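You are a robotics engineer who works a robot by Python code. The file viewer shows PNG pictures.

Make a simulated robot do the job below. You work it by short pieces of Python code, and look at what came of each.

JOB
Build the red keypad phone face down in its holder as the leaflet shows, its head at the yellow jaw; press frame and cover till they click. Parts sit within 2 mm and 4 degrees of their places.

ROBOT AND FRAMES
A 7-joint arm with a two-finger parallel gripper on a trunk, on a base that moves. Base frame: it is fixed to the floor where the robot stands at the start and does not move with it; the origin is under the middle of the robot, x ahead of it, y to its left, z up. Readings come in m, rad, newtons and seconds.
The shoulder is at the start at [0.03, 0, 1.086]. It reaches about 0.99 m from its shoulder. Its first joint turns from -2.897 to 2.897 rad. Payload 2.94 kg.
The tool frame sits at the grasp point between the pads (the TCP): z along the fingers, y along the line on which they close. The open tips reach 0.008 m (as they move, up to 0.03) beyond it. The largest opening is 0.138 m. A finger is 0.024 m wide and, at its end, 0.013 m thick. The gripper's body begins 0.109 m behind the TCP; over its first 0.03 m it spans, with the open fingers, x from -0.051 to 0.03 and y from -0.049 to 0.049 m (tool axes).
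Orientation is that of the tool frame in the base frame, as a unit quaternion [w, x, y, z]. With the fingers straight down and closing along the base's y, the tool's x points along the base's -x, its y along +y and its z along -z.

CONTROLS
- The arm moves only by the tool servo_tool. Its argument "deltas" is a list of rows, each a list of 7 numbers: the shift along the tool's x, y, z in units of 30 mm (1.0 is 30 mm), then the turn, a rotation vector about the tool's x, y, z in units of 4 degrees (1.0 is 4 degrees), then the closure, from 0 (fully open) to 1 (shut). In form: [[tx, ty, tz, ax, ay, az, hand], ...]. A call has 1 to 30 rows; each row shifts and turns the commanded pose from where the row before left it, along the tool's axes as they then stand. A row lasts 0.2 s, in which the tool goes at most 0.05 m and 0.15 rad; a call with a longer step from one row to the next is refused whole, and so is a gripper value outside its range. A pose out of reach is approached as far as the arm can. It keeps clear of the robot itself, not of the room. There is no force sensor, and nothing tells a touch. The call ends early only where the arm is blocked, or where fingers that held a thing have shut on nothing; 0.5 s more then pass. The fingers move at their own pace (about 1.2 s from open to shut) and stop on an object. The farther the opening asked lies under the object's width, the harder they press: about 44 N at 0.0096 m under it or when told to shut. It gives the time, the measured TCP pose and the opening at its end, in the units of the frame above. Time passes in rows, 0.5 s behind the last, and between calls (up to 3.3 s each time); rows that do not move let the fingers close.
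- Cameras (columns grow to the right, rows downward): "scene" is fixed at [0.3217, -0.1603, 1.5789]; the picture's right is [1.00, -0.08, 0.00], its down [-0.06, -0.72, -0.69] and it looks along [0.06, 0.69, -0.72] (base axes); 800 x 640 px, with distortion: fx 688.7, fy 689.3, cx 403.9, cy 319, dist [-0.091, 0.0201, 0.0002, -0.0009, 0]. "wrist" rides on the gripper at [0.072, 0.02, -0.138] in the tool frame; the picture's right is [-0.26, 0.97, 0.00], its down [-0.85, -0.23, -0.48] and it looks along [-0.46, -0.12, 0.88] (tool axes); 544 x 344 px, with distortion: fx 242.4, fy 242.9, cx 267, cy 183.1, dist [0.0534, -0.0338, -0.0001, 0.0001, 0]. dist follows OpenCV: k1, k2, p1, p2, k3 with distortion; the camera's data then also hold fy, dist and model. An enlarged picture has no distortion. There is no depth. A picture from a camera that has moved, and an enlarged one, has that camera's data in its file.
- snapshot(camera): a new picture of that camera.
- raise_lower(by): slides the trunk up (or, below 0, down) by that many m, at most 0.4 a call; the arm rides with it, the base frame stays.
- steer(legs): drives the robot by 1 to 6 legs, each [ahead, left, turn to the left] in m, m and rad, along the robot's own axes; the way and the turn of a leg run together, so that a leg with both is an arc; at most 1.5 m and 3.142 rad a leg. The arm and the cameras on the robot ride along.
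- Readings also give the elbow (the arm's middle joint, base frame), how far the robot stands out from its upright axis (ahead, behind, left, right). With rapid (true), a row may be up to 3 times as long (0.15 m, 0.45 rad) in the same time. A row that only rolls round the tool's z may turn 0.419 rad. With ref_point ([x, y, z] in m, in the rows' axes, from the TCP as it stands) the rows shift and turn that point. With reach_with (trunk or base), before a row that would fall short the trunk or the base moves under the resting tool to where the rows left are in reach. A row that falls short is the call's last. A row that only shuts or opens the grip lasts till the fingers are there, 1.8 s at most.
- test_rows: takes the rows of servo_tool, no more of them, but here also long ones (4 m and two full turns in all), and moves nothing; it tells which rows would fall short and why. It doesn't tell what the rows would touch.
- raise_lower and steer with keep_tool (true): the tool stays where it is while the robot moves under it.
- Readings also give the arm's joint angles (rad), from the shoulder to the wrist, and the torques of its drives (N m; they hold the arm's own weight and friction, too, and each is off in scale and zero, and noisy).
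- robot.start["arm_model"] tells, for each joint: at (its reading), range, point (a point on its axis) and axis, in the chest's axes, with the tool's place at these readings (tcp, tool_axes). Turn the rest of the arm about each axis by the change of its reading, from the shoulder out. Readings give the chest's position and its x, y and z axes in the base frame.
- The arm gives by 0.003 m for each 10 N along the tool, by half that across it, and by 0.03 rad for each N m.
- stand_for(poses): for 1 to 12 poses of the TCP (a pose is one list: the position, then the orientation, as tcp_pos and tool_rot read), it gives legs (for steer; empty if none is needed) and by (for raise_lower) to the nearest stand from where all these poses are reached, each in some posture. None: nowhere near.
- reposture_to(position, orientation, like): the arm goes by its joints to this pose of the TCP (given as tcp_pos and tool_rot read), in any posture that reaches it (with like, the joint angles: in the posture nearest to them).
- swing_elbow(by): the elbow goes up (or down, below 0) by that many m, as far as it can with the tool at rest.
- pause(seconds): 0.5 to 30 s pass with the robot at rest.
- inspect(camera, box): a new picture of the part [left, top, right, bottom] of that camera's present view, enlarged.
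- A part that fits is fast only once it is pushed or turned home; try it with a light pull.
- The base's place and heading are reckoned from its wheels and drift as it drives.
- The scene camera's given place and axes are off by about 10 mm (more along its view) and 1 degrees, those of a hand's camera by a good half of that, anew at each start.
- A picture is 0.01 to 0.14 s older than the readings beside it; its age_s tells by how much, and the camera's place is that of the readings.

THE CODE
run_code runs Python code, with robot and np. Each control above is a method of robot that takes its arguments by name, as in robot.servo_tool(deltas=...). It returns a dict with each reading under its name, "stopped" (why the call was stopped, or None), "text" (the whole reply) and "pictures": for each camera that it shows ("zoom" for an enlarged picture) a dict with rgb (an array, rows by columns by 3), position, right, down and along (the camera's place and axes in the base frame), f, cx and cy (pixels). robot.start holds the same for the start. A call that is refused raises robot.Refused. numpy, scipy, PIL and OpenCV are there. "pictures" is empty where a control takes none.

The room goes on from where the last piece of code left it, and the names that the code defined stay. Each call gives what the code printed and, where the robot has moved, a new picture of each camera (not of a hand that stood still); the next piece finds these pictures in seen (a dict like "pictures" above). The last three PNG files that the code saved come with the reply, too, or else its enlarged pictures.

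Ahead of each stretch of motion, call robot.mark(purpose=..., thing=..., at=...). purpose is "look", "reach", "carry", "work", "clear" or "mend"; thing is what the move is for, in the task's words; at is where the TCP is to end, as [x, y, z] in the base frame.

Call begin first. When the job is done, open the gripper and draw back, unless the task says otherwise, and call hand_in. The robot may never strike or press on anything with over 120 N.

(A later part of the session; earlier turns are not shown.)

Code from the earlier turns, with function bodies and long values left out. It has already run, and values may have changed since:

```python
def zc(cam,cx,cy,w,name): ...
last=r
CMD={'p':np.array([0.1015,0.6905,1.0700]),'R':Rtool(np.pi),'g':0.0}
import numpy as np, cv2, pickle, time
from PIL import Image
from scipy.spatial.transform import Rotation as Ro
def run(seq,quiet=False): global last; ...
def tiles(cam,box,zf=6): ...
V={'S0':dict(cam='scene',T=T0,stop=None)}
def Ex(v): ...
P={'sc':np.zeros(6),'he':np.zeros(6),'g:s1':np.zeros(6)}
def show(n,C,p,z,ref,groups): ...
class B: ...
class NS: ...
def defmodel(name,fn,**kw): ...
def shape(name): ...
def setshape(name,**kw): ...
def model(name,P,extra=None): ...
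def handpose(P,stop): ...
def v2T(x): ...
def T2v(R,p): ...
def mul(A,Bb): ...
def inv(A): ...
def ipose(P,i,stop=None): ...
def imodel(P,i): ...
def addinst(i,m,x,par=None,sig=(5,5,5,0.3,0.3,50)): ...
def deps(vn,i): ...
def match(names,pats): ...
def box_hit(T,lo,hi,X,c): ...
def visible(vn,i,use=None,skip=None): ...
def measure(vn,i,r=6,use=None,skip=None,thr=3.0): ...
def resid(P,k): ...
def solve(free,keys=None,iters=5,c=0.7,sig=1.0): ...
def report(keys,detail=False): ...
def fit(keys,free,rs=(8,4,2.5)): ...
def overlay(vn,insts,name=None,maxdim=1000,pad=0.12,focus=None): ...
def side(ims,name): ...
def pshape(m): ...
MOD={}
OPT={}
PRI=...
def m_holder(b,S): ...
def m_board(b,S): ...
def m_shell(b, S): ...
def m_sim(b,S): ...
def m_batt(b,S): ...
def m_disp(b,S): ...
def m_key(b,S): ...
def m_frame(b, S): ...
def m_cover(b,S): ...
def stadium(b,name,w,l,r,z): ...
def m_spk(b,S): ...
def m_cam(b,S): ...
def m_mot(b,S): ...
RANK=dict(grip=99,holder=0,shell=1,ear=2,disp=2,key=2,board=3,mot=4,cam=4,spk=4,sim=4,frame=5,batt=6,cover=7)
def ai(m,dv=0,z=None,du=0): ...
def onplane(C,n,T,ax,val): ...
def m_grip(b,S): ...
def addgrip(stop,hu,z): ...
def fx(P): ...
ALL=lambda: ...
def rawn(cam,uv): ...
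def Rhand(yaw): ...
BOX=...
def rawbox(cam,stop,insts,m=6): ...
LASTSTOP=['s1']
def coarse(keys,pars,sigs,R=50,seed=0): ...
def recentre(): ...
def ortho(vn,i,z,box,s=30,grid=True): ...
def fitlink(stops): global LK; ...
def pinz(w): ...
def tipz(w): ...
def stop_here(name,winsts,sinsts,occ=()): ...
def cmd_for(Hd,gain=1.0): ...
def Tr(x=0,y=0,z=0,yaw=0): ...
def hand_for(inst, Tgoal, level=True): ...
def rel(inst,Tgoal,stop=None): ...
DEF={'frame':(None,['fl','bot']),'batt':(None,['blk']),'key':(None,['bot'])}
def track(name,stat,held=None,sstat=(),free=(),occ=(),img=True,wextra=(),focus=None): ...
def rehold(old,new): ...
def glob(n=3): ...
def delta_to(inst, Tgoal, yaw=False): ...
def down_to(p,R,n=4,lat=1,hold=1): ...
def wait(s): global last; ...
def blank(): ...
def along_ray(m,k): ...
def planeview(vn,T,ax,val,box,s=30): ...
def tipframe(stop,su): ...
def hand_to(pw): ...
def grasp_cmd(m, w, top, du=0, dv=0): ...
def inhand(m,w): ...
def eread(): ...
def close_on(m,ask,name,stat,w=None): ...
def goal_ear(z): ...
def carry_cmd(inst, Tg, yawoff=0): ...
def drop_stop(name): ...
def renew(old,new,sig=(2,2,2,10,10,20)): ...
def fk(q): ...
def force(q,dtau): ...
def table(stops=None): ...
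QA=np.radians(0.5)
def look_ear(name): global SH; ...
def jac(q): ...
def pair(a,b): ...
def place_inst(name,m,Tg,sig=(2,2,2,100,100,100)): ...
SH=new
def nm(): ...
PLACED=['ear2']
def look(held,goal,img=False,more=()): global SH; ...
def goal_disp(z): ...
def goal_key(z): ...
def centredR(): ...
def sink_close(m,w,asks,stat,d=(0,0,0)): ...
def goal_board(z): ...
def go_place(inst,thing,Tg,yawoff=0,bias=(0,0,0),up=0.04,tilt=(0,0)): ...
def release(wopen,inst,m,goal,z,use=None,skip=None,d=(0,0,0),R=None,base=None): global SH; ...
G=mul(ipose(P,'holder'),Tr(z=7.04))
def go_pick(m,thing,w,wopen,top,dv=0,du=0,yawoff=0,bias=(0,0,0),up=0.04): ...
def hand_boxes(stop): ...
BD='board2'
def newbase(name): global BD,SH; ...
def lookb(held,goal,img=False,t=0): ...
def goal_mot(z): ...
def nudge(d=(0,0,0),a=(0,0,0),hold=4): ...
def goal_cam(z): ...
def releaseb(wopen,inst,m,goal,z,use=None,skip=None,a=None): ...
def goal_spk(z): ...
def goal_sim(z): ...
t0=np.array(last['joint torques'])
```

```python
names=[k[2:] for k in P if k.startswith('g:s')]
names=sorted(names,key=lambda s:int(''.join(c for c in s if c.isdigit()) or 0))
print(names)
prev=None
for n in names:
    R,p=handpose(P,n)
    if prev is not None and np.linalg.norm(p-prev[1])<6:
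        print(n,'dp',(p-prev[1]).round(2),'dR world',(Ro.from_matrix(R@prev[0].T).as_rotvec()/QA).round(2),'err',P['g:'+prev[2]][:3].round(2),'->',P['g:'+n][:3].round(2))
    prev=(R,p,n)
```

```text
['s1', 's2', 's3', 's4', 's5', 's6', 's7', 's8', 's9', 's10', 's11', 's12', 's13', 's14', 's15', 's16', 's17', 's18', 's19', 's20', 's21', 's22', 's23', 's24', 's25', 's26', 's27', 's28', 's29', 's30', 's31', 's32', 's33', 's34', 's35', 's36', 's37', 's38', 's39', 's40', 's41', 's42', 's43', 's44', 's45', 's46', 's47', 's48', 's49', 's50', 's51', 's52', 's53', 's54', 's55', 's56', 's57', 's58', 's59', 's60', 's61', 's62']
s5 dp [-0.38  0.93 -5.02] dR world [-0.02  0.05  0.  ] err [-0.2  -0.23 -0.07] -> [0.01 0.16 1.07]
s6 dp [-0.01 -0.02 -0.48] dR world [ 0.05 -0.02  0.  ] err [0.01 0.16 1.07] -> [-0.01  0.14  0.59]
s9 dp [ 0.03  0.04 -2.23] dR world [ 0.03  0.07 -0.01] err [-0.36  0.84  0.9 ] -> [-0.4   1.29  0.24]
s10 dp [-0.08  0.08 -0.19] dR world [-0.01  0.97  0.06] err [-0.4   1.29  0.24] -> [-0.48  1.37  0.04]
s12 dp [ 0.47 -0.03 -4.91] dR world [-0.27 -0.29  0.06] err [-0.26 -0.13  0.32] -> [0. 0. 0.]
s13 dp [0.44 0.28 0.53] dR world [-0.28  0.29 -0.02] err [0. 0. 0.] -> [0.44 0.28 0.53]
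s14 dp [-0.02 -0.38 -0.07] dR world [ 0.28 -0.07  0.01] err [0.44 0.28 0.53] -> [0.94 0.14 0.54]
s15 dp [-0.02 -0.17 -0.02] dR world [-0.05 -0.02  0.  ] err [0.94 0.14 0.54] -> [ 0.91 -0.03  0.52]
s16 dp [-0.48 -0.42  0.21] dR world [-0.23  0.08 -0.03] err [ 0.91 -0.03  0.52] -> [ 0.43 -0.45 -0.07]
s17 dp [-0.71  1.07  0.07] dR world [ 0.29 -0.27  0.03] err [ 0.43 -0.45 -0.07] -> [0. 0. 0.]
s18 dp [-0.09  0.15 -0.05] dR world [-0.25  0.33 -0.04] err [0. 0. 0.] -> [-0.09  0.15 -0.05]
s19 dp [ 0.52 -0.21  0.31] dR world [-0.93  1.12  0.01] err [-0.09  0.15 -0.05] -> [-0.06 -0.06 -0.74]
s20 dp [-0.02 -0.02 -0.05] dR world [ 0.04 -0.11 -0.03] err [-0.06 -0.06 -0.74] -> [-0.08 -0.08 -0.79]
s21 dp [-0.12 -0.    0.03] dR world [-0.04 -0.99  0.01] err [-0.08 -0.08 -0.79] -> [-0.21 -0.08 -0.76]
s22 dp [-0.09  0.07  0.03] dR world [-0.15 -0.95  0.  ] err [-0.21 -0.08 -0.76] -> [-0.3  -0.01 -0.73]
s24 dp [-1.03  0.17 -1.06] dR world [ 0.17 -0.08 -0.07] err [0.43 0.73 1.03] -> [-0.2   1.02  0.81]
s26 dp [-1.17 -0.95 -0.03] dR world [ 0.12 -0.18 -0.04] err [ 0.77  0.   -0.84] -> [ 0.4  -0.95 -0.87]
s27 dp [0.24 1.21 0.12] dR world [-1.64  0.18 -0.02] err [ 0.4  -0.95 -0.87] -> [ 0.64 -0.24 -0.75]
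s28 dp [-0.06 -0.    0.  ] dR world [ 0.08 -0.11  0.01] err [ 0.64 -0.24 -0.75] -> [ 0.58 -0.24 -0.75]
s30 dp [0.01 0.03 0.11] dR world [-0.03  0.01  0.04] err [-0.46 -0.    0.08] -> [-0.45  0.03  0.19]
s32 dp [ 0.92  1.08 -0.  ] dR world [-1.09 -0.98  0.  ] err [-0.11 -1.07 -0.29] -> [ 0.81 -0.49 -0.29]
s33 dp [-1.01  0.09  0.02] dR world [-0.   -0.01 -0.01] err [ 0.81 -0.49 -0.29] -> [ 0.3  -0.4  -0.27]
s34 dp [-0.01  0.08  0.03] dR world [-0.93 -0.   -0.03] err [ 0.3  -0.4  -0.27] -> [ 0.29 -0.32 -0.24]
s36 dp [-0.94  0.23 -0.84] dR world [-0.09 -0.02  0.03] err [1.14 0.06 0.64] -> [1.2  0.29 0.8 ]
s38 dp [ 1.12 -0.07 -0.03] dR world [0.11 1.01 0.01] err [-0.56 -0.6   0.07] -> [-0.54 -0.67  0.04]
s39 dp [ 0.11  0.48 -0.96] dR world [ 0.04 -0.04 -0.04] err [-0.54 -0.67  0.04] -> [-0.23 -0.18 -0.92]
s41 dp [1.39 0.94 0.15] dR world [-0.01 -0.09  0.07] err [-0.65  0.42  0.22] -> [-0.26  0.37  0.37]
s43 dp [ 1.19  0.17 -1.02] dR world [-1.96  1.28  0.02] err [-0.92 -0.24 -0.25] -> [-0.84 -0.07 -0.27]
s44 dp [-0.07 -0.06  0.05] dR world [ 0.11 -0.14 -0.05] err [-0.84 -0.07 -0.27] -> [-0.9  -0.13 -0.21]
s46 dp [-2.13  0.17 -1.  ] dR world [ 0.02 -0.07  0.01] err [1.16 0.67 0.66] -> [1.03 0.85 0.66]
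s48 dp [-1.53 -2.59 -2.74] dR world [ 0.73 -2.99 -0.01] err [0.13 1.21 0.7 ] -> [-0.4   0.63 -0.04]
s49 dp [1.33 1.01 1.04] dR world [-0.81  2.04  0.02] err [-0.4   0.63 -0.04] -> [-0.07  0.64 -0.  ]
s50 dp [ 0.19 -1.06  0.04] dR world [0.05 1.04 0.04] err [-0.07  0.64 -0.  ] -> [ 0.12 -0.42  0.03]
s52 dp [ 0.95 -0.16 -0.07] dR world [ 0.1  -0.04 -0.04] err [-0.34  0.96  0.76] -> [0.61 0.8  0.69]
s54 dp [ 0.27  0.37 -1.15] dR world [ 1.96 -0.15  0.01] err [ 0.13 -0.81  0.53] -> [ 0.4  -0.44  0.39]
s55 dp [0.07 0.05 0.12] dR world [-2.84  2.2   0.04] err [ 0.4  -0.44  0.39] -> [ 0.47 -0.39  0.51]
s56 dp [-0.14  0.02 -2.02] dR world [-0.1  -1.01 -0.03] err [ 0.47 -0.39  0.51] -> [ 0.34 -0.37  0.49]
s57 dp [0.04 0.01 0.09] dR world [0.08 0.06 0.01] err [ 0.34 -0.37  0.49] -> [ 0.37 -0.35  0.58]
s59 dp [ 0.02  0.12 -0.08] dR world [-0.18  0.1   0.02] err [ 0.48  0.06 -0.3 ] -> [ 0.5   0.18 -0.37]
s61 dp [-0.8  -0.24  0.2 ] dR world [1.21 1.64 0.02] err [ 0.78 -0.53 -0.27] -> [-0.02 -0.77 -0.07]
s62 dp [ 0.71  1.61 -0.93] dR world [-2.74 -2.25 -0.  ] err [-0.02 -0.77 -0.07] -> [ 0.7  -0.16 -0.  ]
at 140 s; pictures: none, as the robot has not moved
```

```python
nudge((0.5,-1,0),(2,3,0))
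lookb('sim@h2',goal_sim,t=0.9)
print(force(last['joint angles'],np.array(last['joint torques'])-t0))
```

```text
t 140.8 stopped None cmd [418.9712 623.2301 848.943 ] read-cmd mm [ 1.03  1.27 -0.64] mrad [ 3.  -2.9  0.5] w 0.0152
 q [-0.55, 0.686, 0.279, 1.703, -0.218, 0.791, 2.182] tau [0.11, -17.63, 1.23, -7.97, 0.0, -0.07, -0.04] chest [0.0189, 0.2666, 1.0859]
('W_s63', 'boards63') 131 / 131 med 0.11 inl 1.00 {}
('W_s63', 'shells63') 112 / 112 med 0.13 inl 1.00 {}
('W_s63', 'holder') 185 / 185 med 0.09 inl 1.00 {}
('W_s63', 'sim@h2') 35 / 35 med 0.31 inl 1.00 {}
('W_s63', 'grip@s63') 92 / 96 med 0.22 inl 0.97 {}
('S_s63', 'sim@h2') 21 / 21 med 0.17 inl 1.00 {}
('S_s63', 'boards63') 67 / 67 med 0.08 inl 1.00 {}
('S_s63', 'shells63') 156 / 157 med 0.04 inl 1.00 {}
('S_s63', 'grip@s63') 96 / 96 med 0.16 inl 0.95 {}
hand err [ 0.3844  0.5369 -0.0808  3.1351 -3.3716  0.9583] sd [0.03 0.03 0.04 0.64 0.65 0.29] 
grip [20.9961  3.3577  0.0042 -0.0086  0.9906 39.9237] w 14.892117958617597
sim@h2 [ -0.0046   0.6617 -31.1837   0.428  -11.1374   1.4587] sd [0.04 0.02 0.04 3.03 7.9  3.36]
shells63 [415.9209 630.7924 813.5796  -0.043   -1.4008 315.7216] sd [0.02 0.03 0.04 0.68 0.93 0.6 ]
boards63 [414.3297 636.1534 812.4136   0.5259   2.0009 316.1225] sd [0.02 0.03 0.05 1.26 2.94 0.67]
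board in shell [ 0.1504 -0.2099 -1.166   0.5695  3.4017  0.4006]
REL [ 0.4524  0.8408  5.29   15.3957  2.5025 -1.6517] bottom [0.45 0.85 4.39] tip0 over board 3.82
need (world) [-0.17 -0.95]
 s63 cmd [418.97 623.23 848.94] [ 13.5  19.8 312.1] act [419.36 623.77 848.86] [ 15.5  15.7 313.1] | camrd [-8.4  4.9 -7.1] fk-vis [ 0.44  0.39 -0.32] [0.3 0.1 1. ] [0.0189, 0.2666, 1.0859]
[ 0.0845  0.0104 -0.9742]
at 141 s; pictures: scene, wrist, a.png
```

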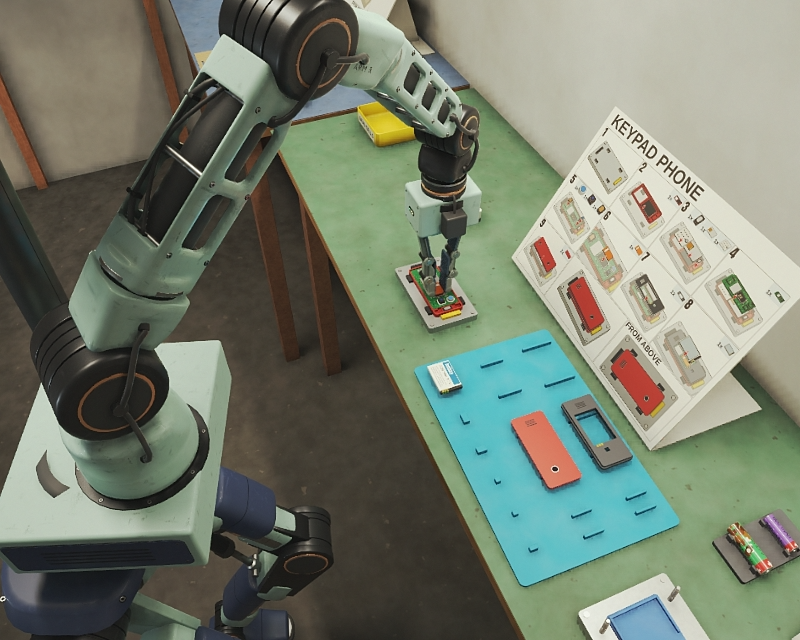

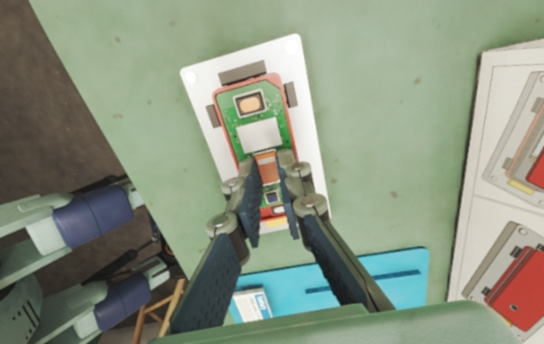

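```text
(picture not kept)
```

```python
def nudge0(d=(0,0,0),a=(0,0,0),hold=3):
    return run(down_to(CMD['p']+np.array(d)/1000,Ex(np.array(a)*QA)@CMD['R'],1,1,hold=hold))
nudge0((0,-0.5,0))
lookb('sim@h2',goal_sim,t=0.9)
print(force(last['joint angles'],np.array(last['joint torques'])-t0))
```

```text
t 141.7 stopped None cmd [418.9712 622.7301 848.943 ] read-cmd mm [ 0.63  0.67 -0.64] mrad [ 2.9 -2.9 -1.1] w 0.0152
 q [-0.548, 0.684, 0.278, 1.707, -0.218, 0.791, 2.18] tau [0.34, -17.1, 1.21, -8.09, -0.03, -0.07, -0.05] chest [0.0189, 0.2666, 1.0859]
('W_s64', 'boards64') 128 / 128 med 0.10 inl 1.00 {}
('W_s64', 'shells64') 114 / 114 med 0.11 inl 1.00 {}
('W_s64', 'holder') 187 / 187 med 0.12 inl 1.00 {}
('W_s64', 'sim@h2') 35 / 35 med 0.22 inl 0.94 {}
('W_s64', 'grip@s64') 92 / 96 med 0.25 inl 0.98 {}
('S_s64', 'sim@h2') 20 / 21 med 0.18 inl 1.00 {}
('S_s64', 'boards64') 66 / 66 med 0.08 inl 1.00 {}
('S_s64', 'shells64') 156 / 157 med 0.05 inl 1.00 {}
('S_s64', 'grip@s64') 96 / 96 med 0.13 inl 0.98 {}
hand err [ 0.3593  0.0967 -0.0437  1.9876 -2.5289  1.0114] sd [0.03 0.03 0.04 0.64 0.65 0.28] 
grip [21.0054  3.2806 -0.0093 -0.0013  0.9841 39.9615] w 14.910845824150691
sim@h2 [ -0.0048   0.6587 -31.1901   0.0191 -11.6251   1.6587] sd [0.03 0.02 0.03 2.77 7.35 3.17]
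shells64 [415.9426 630.8082 813.5648   0.2271  -1.3938 315.9731] sd [0.02 0.03 0.04 0.68 0.93 0.59]
boards64 [414.3395 636.173  812.3917   1.0303   2.026  316.2928] sd [0.02 0.03 0.06 1.29 2.94 0.65]
board in shell [ 0.1417 -0.2029 -1.1745  0.8037  3.4199  0.3187]
REL [ 0.0819 -0.0865  5.3485 13.6545  3.1419 -1.5833] bottom [ 0.08 -0.07  4.45] tip0 over board 3.8
need (world) [-0.11  0.05]
 s64 cmd [418.97 622.73 848.94] [ 13.5  19.8 312.1] act [419.33 622.83 848.9 ] [ 14.6  16.8 313.1] | camrd [-8.   3.6 -6.5] fk-vis [ 0.63 -1.68 -0.9 ] [-1.7  0.7 -1. ] [0.0189, 0.2666, 1.0859]
[-0.0735  0.0295 -0.4062]
at 142 s; pictures: scene, wrist, a.png
```

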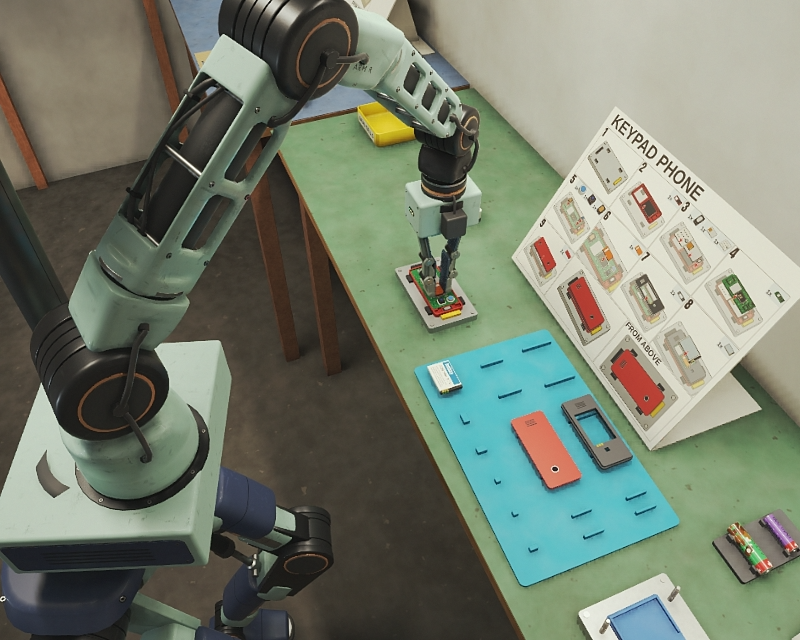

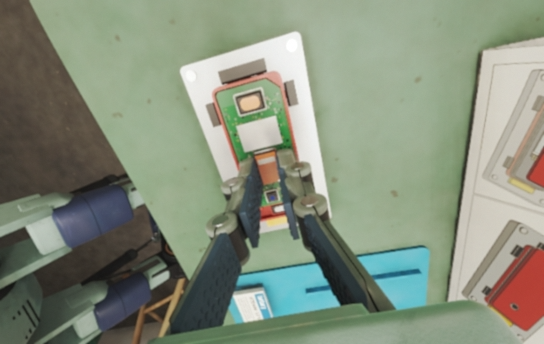

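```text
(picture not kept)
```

```python
releaseb(18.5,'sim2','sim',goal_sim,1.3)
```

```text
t 142.5 stopped None cmd [418.9712 622.7301 848.943 ] read-cmd mm [ 0.63  0.67 -0.64] mrad [ 3.  -2.9  0.5] w 0.0184
 q [-0.548, 0.684, 0.278, 1.707, -0.218, 0.789, 2.18] tau [0.17, -17.02, 1.07, -7.89, 0.02, -0.08, -0.03] chest [0.0189, 0.2666, 1.0859]
('W_s65', 'boards65') 138 / 138 med 0.10 inl 1.00 {}
('W_s65', 'shells65') 111 / 111 med 0.23 inl 0.99 {}
('W_s65', 'holder') 186 / 186 med 0.11 inl 1.00 {}
('W_s65', 'sim2') 50 / 56 med 0.18 inl 1.00 {}
('W_s65', 'grip@s65') 95 / 96 med 0.24 inl 0.98 {}
('S_s65', 'boards65') 74 / 74 med 0.09 inl 1.00 {}
('S_s65', 'shells65') 148 / 149 med 0.06 inl 1.00 {}
('S_s65', 'sim2') 42 / 42 med 0.31 inl 0.86 {'lab.F': -1.2, 'lab.H': -0.9, 'lab.R': -0.8, 'out.F': -1.1}
('S_s65', 'grip@s65') 96 / 96 med 0.17 inl 0.98 {}
hand err [ 0.3912  0.1163 -0.0397  2.2152 -2.1468  0.9492] sd [0.03 0.03 0.04 0.65 0.66 0.3 ] 
grip [22.9882  2.9587 -0.0002  0.0127  0.9958 39.9366] w 18.876305026790362
shells65 [416.1922 630.9167 813.6487   0.2807  -1.3512 315.8624] sd [0.02 0.02 0.04 0.67 0.93 0.62]
boards65 [414.5086 636.2573 812.4731   1.0259   2.1697 315.6513] sd [0.02 0.02 0.05 1.23 2.81 0.63]
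sim2 [418.0996 623.8022 813.5514   0.8577 -10.5097 313.3241] sd [ 0.04  0.05  0.08  6.8  18.64  4.06]
board in shell [ 0.057  -0.2009 -1.1773  0.7449  3.5208 -0.2121]
SEAT [ -0.4289   0.0744   1.0906  -0.1632 -12.6817  -2.3209]
at 143 s; pictures: scene, wrist, a.png
```

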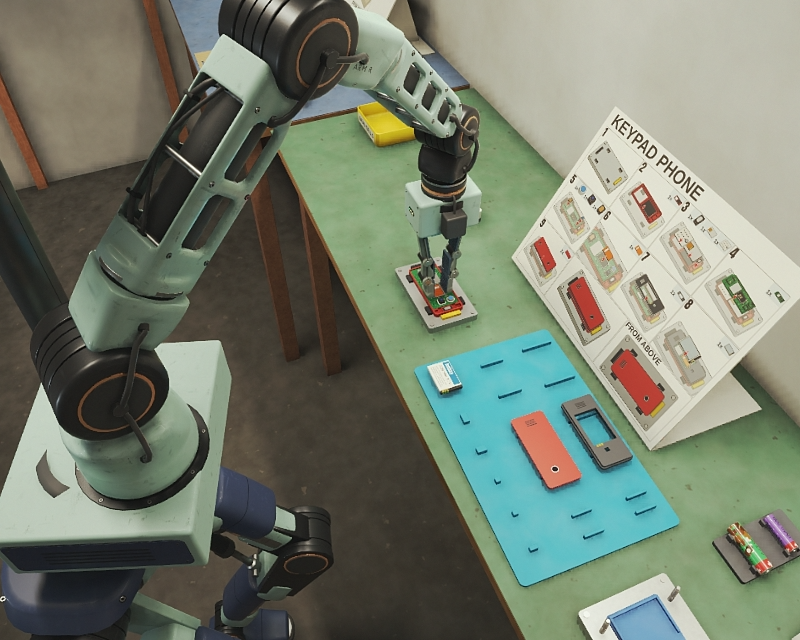

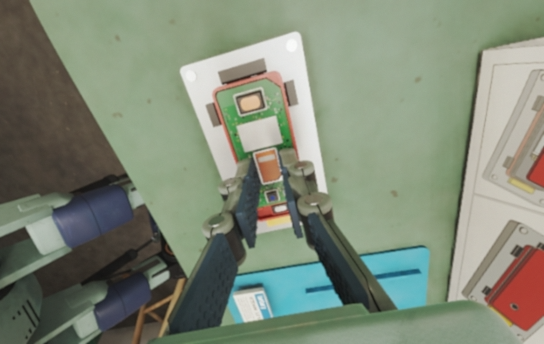

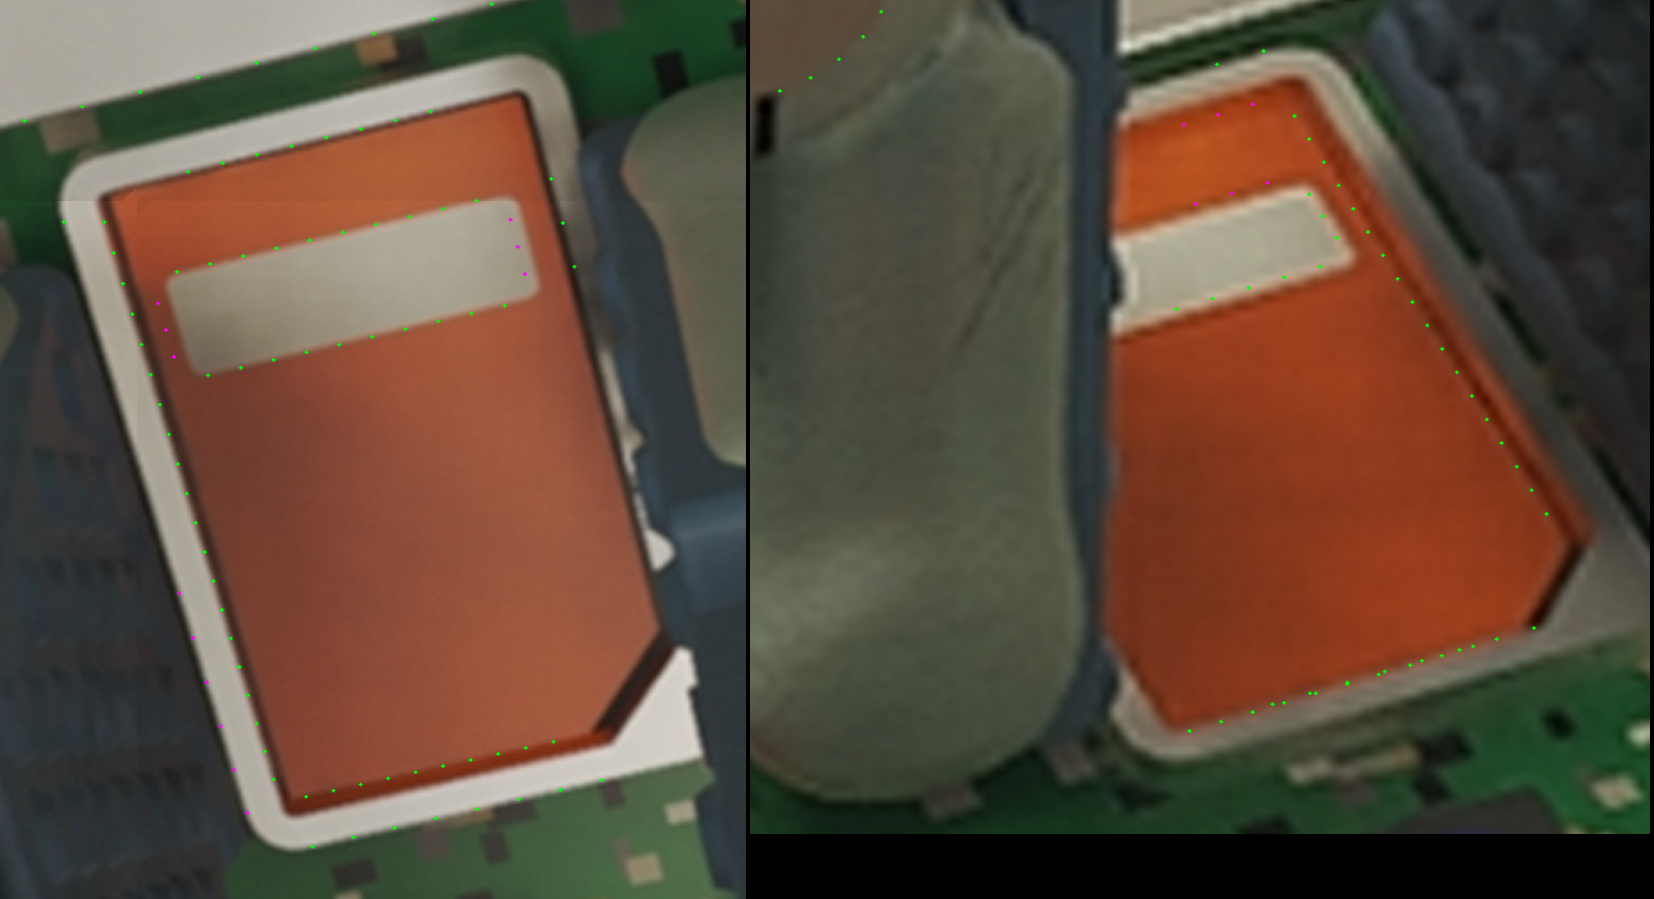

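```python
zc('scene',650,297,95,'a.png'); zc('scene',690,355,100,'b.png'); zc('scene',570,285,130,'c.png')
```

```text
at 143 s; pictures: a.png, b.png, c.png
```

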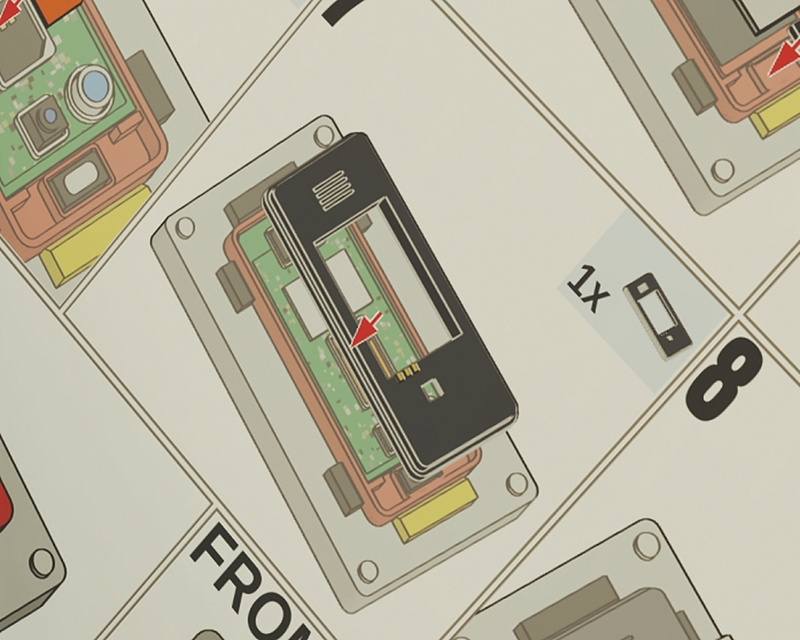

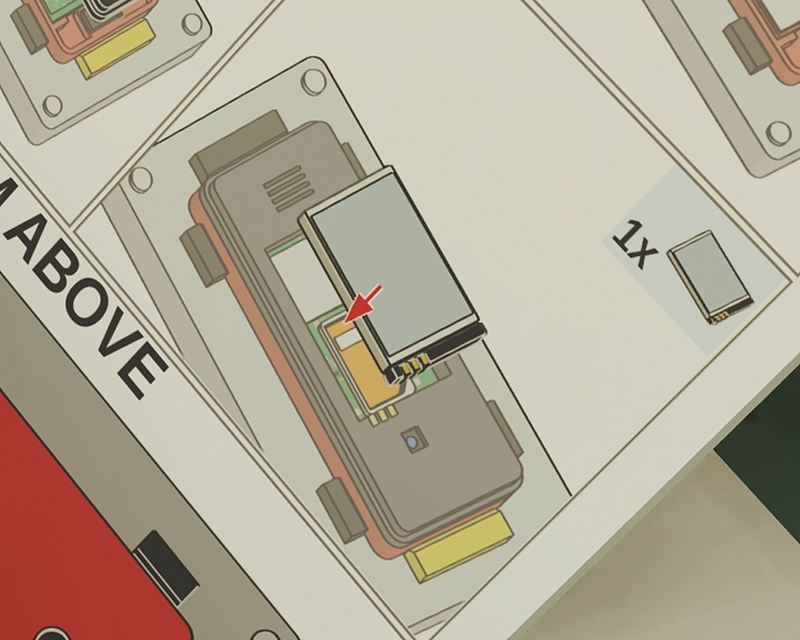

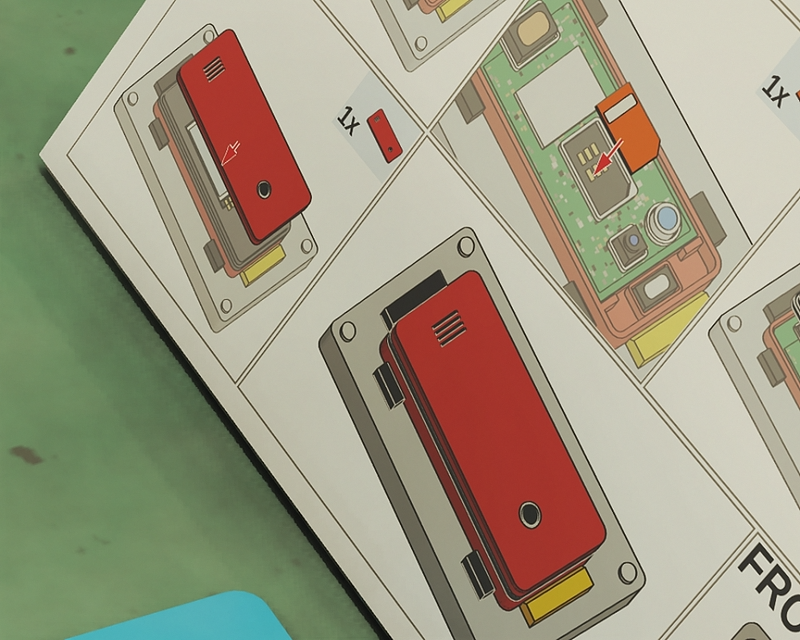

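```python
zc('scene',598,434,100,'a.png'); zc('scene',612,458,48,'b.png'); zc('scene',558,474,56,'c.png')
```

```text
at 143 s; pictures: a.png, b.png, c.png
```

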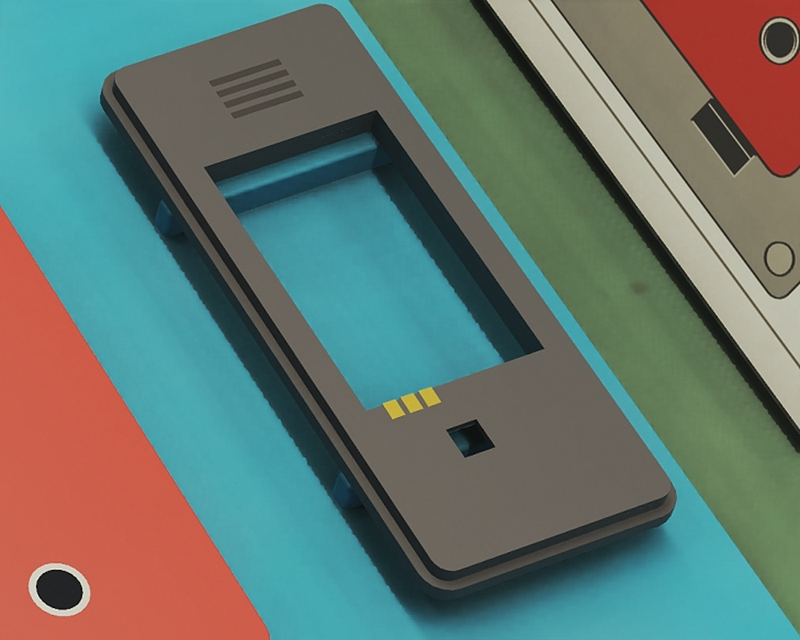

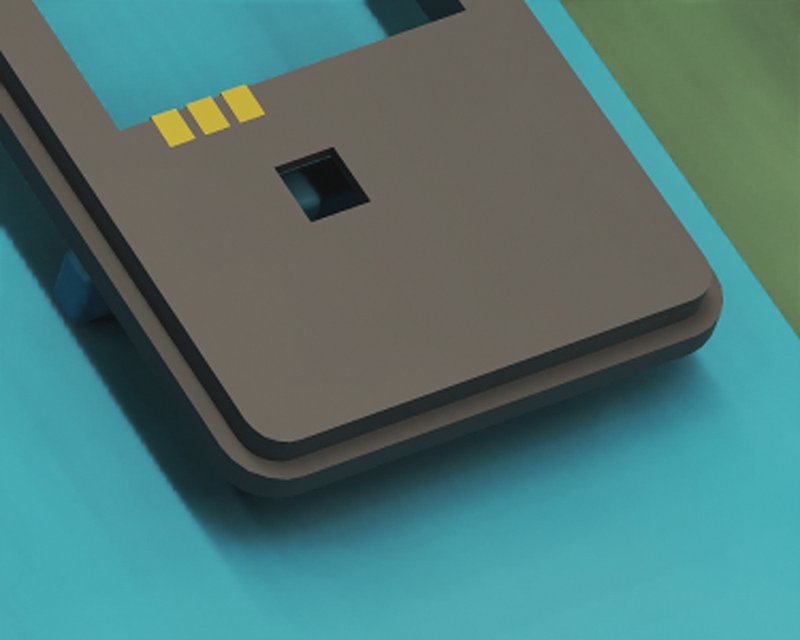

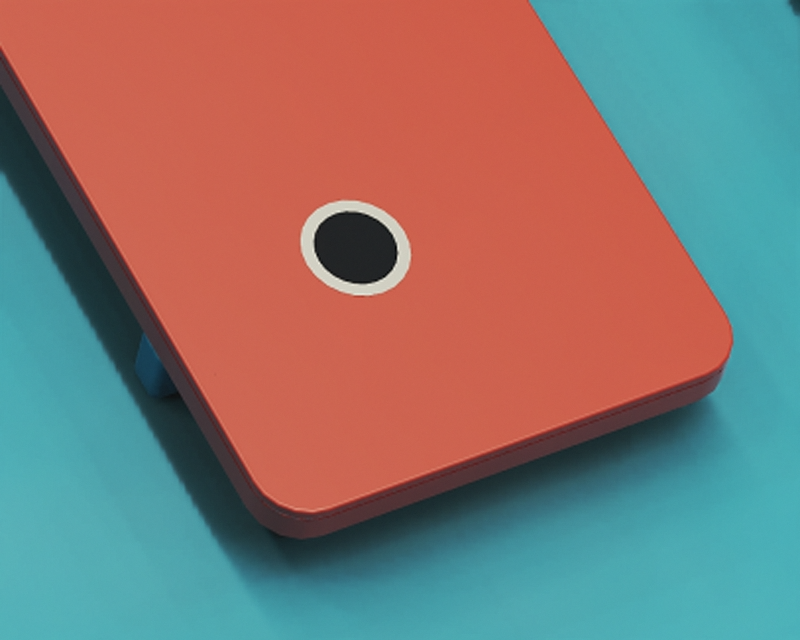

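```python
T=ipose(P,'frame')
ims=[planeview('S0',T,1,-56.9,(-28,-10,-4,4),s=36),planeview('S0',T,0,-24.45,(-60,-10,-36,4),s=36)]
side(ims,'a.png')
side([planeview('S0',T,1,4+26.95,(-20,-10,20,3),s=22),planeview('S0',T,0,17.44,(-10,-10,32,3),s=22)],'b.png')
T=ipose(P,'batt')
side([planeview('S0',T,1,-26.5,(-20,-8,20,4),s=22),planeview('S0',T,0,-17,(-30,-8,10,4),s=22)],'c.png')
print(BOX['batt'],BOX['cover'],RANK)
```

```text
((-16.6, -26, -5.5), (16.6, 26, 0)) ((-24, -56, -4.5), (24, 56, 0)) {'grip': 99, 'holder': 0, 'shell': 1, 'ear': 2, 'disp': 2, 'key': 2, 'board': 3, 'mot': 4, 'cam': 4, 'spk': 4, 'sim': 4, 'frame': 5, 'batt': 6, 'cover': 7}
at 143 s; pictures: a.png, b.png, c.png
```

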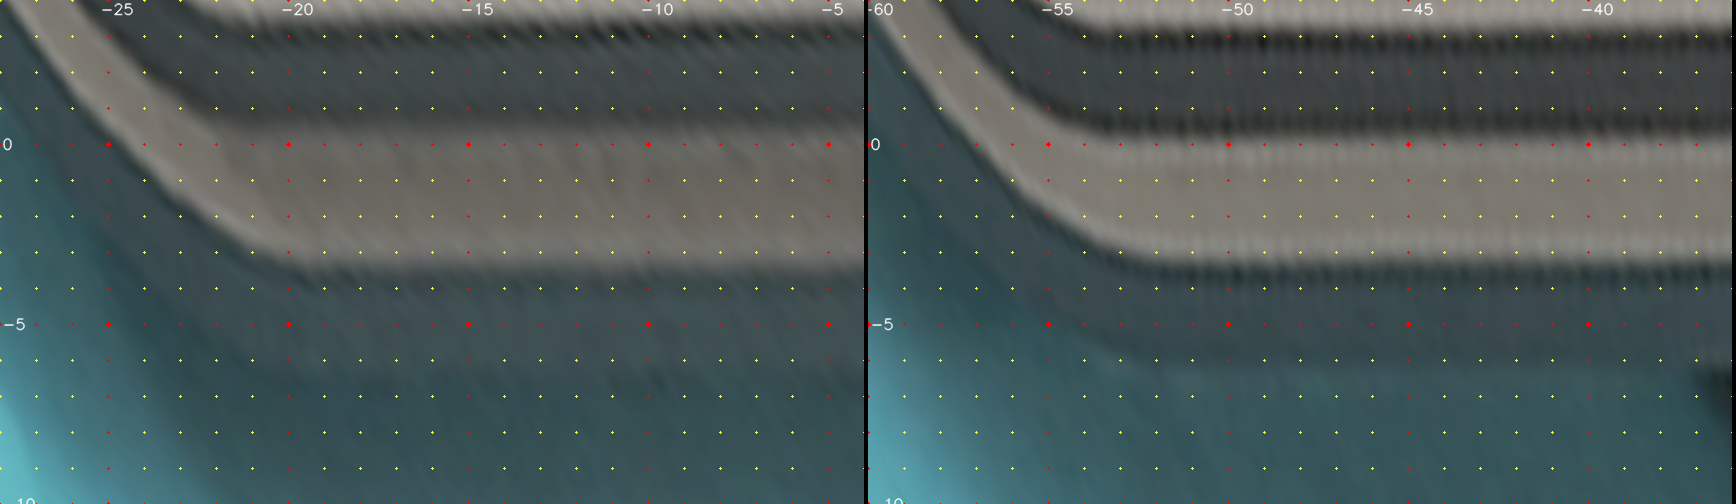

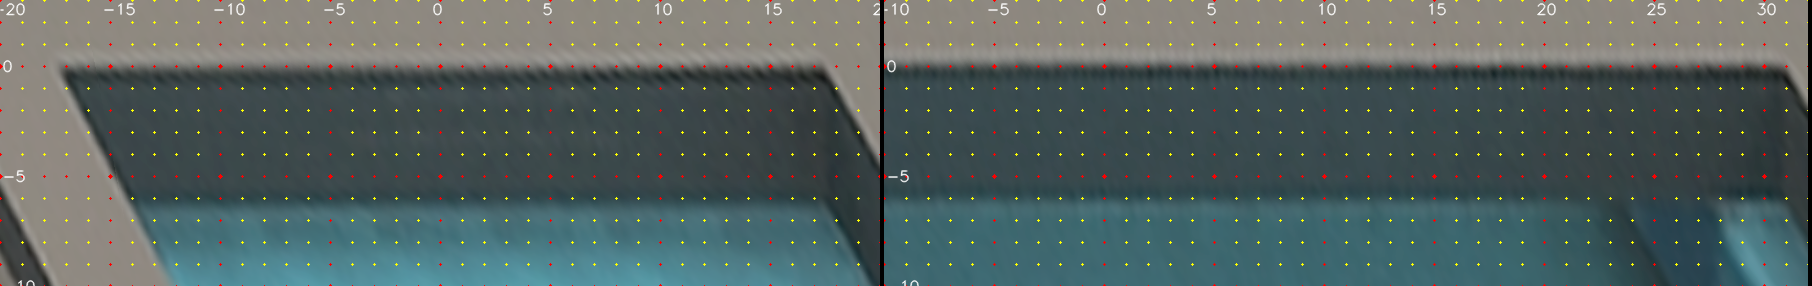

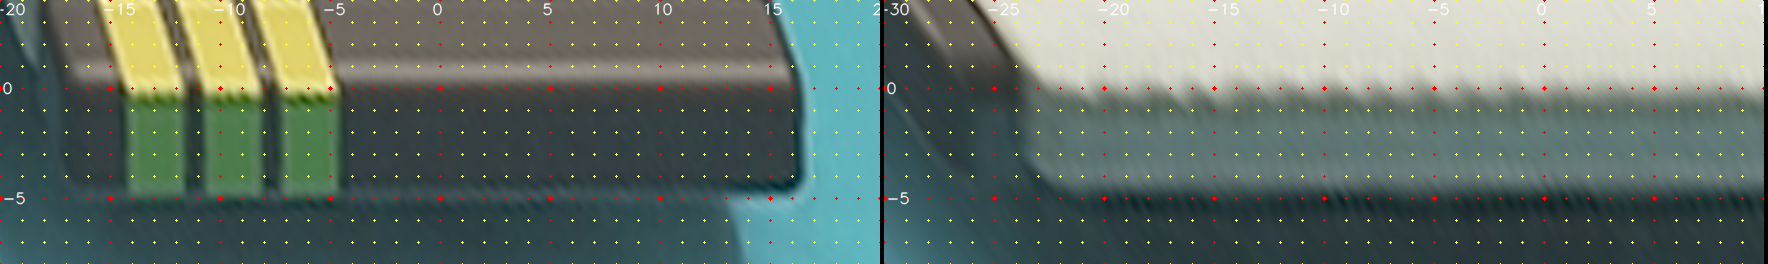

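```python
ix=[MOD['frame']['keys'].index(k) for k in('fw','fl','fz','bz')]
P['s:frame'][ix]=[49.0,113.95,-3.15,-6.05];PRI['s:frame'][0][ix]=P['s:frame'][ix]
go_pick('frame','frame',49,56,3.9,bias=(0.3,0.5,0.3))
track(nm(),['frame','cover'],None,sstat=['frame'],img=True,focus=['frame']);print(inhand('frame',49));table([LASTSTOP[0]])
```

```text
22
t 147.0 stopped None cmd [606.8175 339.8566 842.3869] read-cmd mm [ 0.88  0.74 -0.29] mrad [ 6.9 -1.2 -0.6] w 0.0565
 q [0.016, 0.791, 0.216, 1.508, -0.195, 0.864, 1.55] tau [0.19, -19.52, 1.03, -8.11, -0.01, -0.08, -0.06] chest [0.0189, 0.2666, 1.086]
('W_s66', 'frame') 264 / 264 med 0.18 inl 0.98 {'hole.L': -0.8}
('W_s66', 'cover') 113 / 113 med 0.16 inl 1.00 {}
('W_s66', 'grip@s66') 96 / 96 med 0.24 inl 0.92 {}
('S_s66', 'frame') 162 / 162 med 0.21 inl 0.97 {}
('S_s66', 'grip@s66') 93 / 96 med 0.23 inl 0.99 {}
hand err [-0.032   0.832   0.2166  0.8421  0.6498 -0.7614] sd [0.02 0.02 0.05 0.77 0.44 0.23] 
grip [42.0651  2.5561  0.0083  0.0009  1.0024 39.9137] w 57.03021747965794
[ 0.2558 -0.4577  3.9843 -1.868  -1.071   1.961 ]
 s66 cmd [606.82 339.86 842.39] [  0.5   0.7 288.8] act [606.79 340.69 842.6 ] [  1.5   1.1 288. ] | camrd [-4.9  1.5 -7.4] fk-vis [ 0.47 -0.48 -1.18] [ 4.3 -0.3 -1.1] [0.0189, 0.2666, 1.086]
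at 147 s; pictures: scene, wrist, a.png
```

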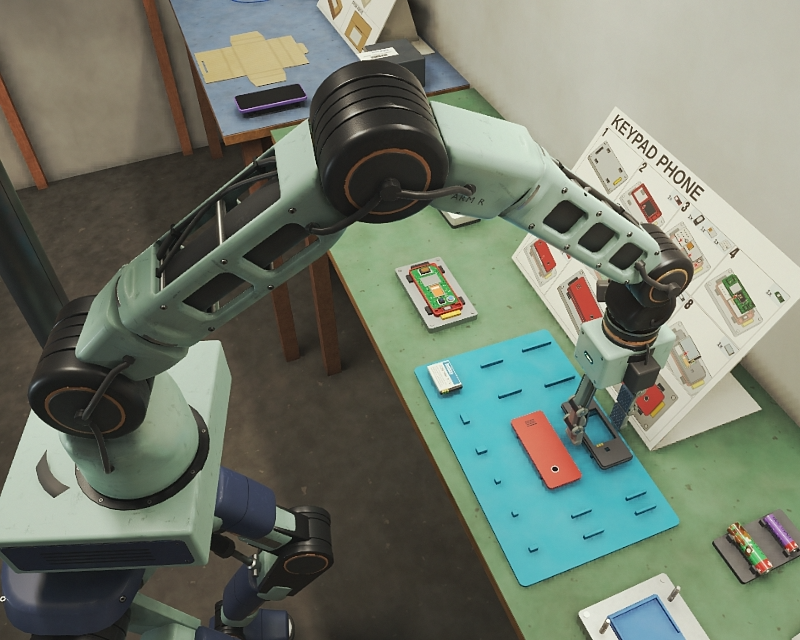

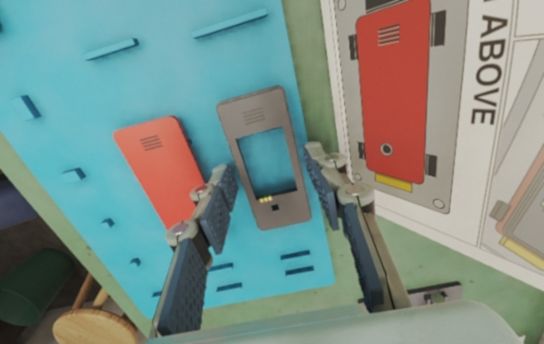

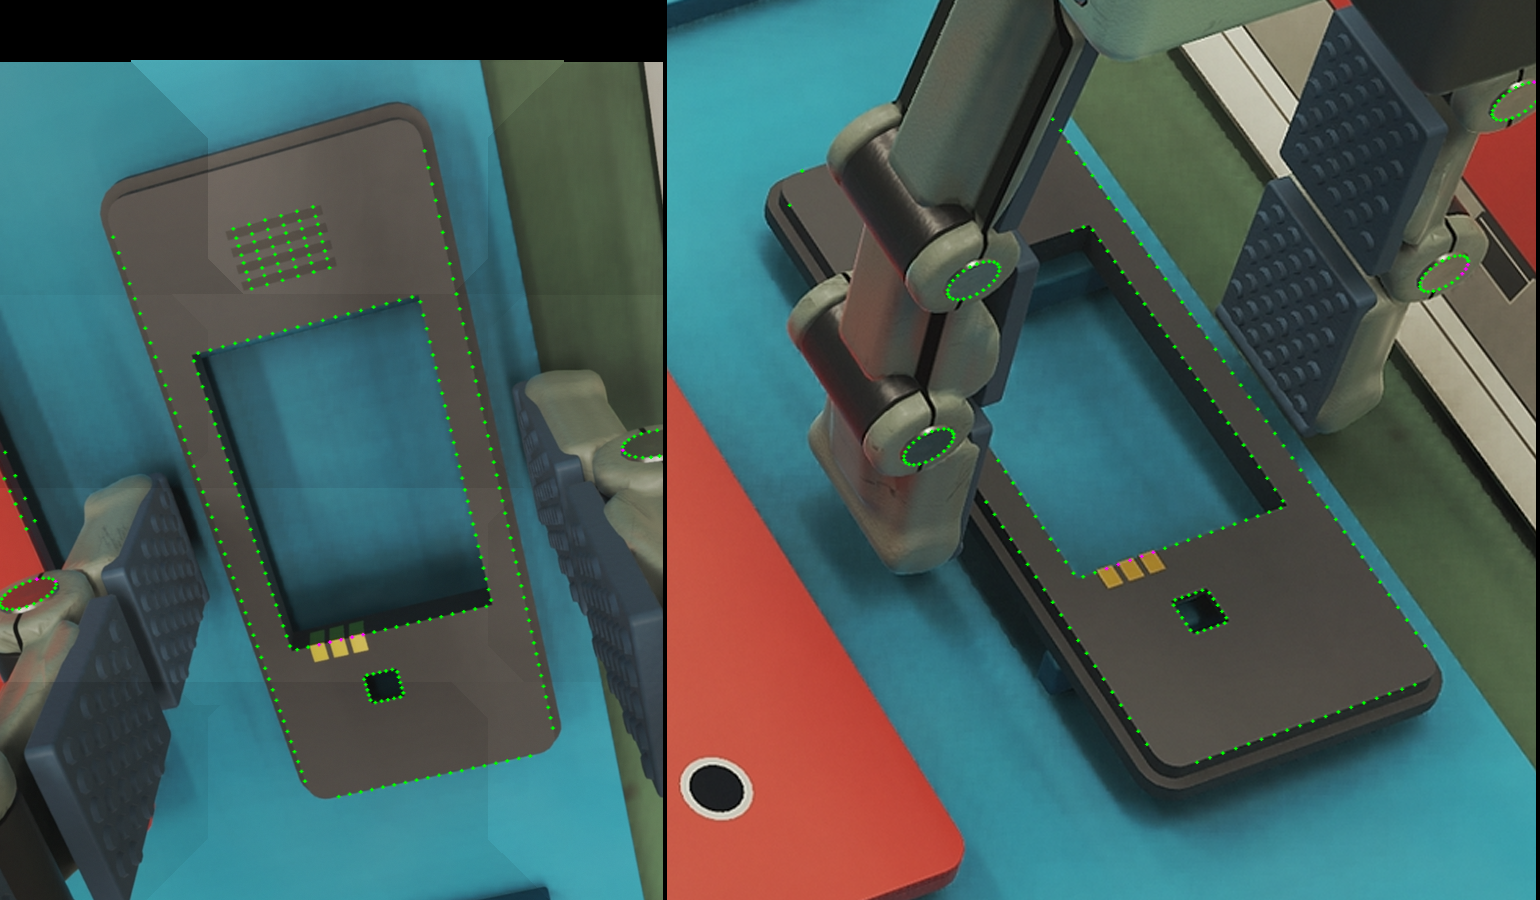

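```python
zc('scene',435,290,78,'b.png')
name=LASTSTOP[0]
V['S_chk']=dict(cam='scene',stop=name,occ=[SH]+PLACED,T=tiles('scene',rawbox('scene',name,[SH,'holder'],6)))
newbase('chk')
for i in ['sim2','spk2','cam2','mot2','ear2']:
    renew(i,i[:-1]+'3',(1,1,1,50,50,50 if i!='mot2' else .01));PLACED[PLACED.index(i)]=i[:-1]+'3'
V['S_chk']['occ']=[SH]+PLACED
ins=[SH,BD,'sim3','spk3','cam3','mot3']
for i in ins: PRI['p:'+i][1][2:5]=[.02,.5,.5]
ks=[('S_chk',i) for i in ins]
for k in ks:
    if k[1] in DEF: OPT[k]=DEF[k[1]]
fit(ks,['p:'+i for i in ins],rs=(5,3,2));report(ks)
print('shell',P['p:'+SH],rel(SH,G));print('board',rel(BD,goal_board(0)))
for i,g_ in [('sim3',goal_sim),('spk3',goal_spk),('cam3',goal_cam),('mot3',goal_mot)]: print(i,rel(i,g_(0)))
Image.fromarray(np.ascontiguousarray(np.rot90(ortho('S_chk',SH,0,(-30,-62,30,62),s=14,grid=False)))).save('a.png')
```

```text
('S_chk', 'shellchk') 234 / 234 med 0.10 inl 1.00 {}
('S_chk', 'boardchk') 174 / 174 med 0.09 inl 0.99 {}
('S_chk', 'sim3') 66 / 66 med 0.13 inl 0.89 {'out.H': 1.0}
('S_chk', 'spk3') 52 / 52 med 0.09 inl 1.00 {}
('S_chk', 'cam3') 52 / 52 med 0.21 inl 0.87 {'out.F': 1.1, 'out.H': -0.7}
('S_chk', 'mot3') 57 / 57 med 0.11 inl 0.91 {}
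shell [416.2191 630.9015 813.6482   0.2197  -1.2499 315.5454] [ 0.1318 -0.1333  0.0225  0.0534 -1.1525  0.5044]
board [ 0.0422 -0.2508 -1.1767  0.6253  3.3749  0.2279]
sim3 [ -0.2422  -0.2141   1.089   -0.0008 -12.6343 -10.3082]
spk3 [ 0.0591 -0.0517  4.9865 -7.6882  0.274  -1.1311]
cam3 [  0.3556   0.4289   4.3986 -41.4076 -52.6348   5.3727]
mot3 [ 0.2068  0.1148  3.9761 -2.9154 -1.5888 -0.3444]
at 147 s; pictures: b.png, a.png
```

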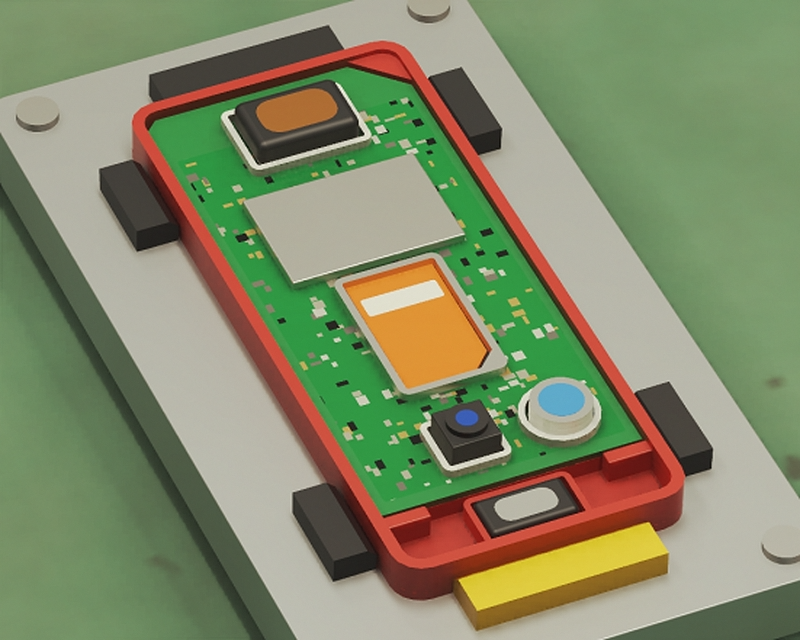

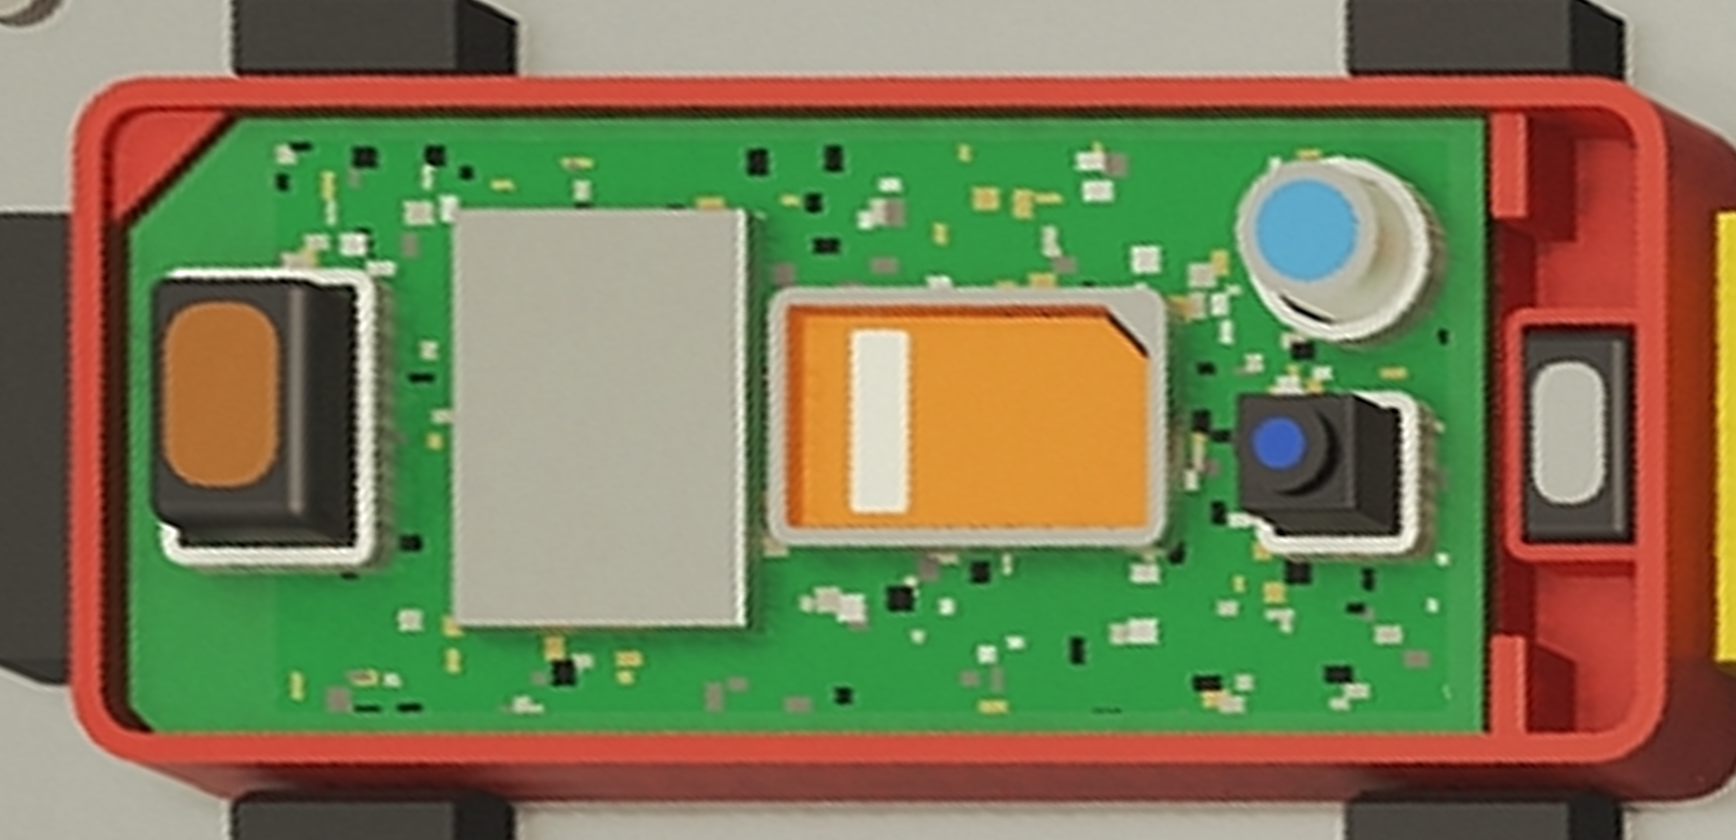

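```python
ks=sink_close('frame',49,[52.2,48.9,45.0],['cover'])
```

```text
t 148.5 stopped None cmd [606.8175 339.8566 842.3869] read-cmd mm [1.78 1.04 0.21] mrad [ 4.6 -4.2  1.4] w 0.0453
 q [0.014, 0.791, 0.216, 1.504, -0.195, 0.869, 1.55] tau [0.25, -17.37, 0.76, -6.88, 0.0, -0.3, -0.05] chest [0.0185, 0.2666, 1.086]
('W_s67', 'cover') 118 / 118 med 0.09 inl 1.00 {}
('W_s67', 'frame@h') 240 / 240 med 0.12 inl 0.98 {}
('W_s67', 'grip@s67') 93 / 96 med 0.22 inl 0.94 {}
('S_s67', 'frame@h') 139 / 139 med 0.10 inl 0.96 {}
('S_s67', 'grip@s67') 94 / 96 med 0.21 inl 1.00 {}
hand err [ 0.3703  1.0433  2.1891 -0.0365 -1.4874  2.139 ] sd [0.03 0.05 0.09 0.86 0.77 0.49] 
grip [36.6049  2.097  -0.0091 -0.0029  0.9985 39.9147] w 46.10980262015722
frame@h [  0.0058  -0.4714 -31.9041  -0.2794  -0.0275  -0.4988] sd [0.01 0.02 0.07 1.06 2.22 0.41]
in hand [ 0.0058 -0.4714  1.9453 -0.2794 -0.0275 -0.4988]
moved [ 0.2175  0.079  -0.0663  1.6435  0.3144 -1.5198]
at 149 s; pictures: scene, wrist, a.png
```

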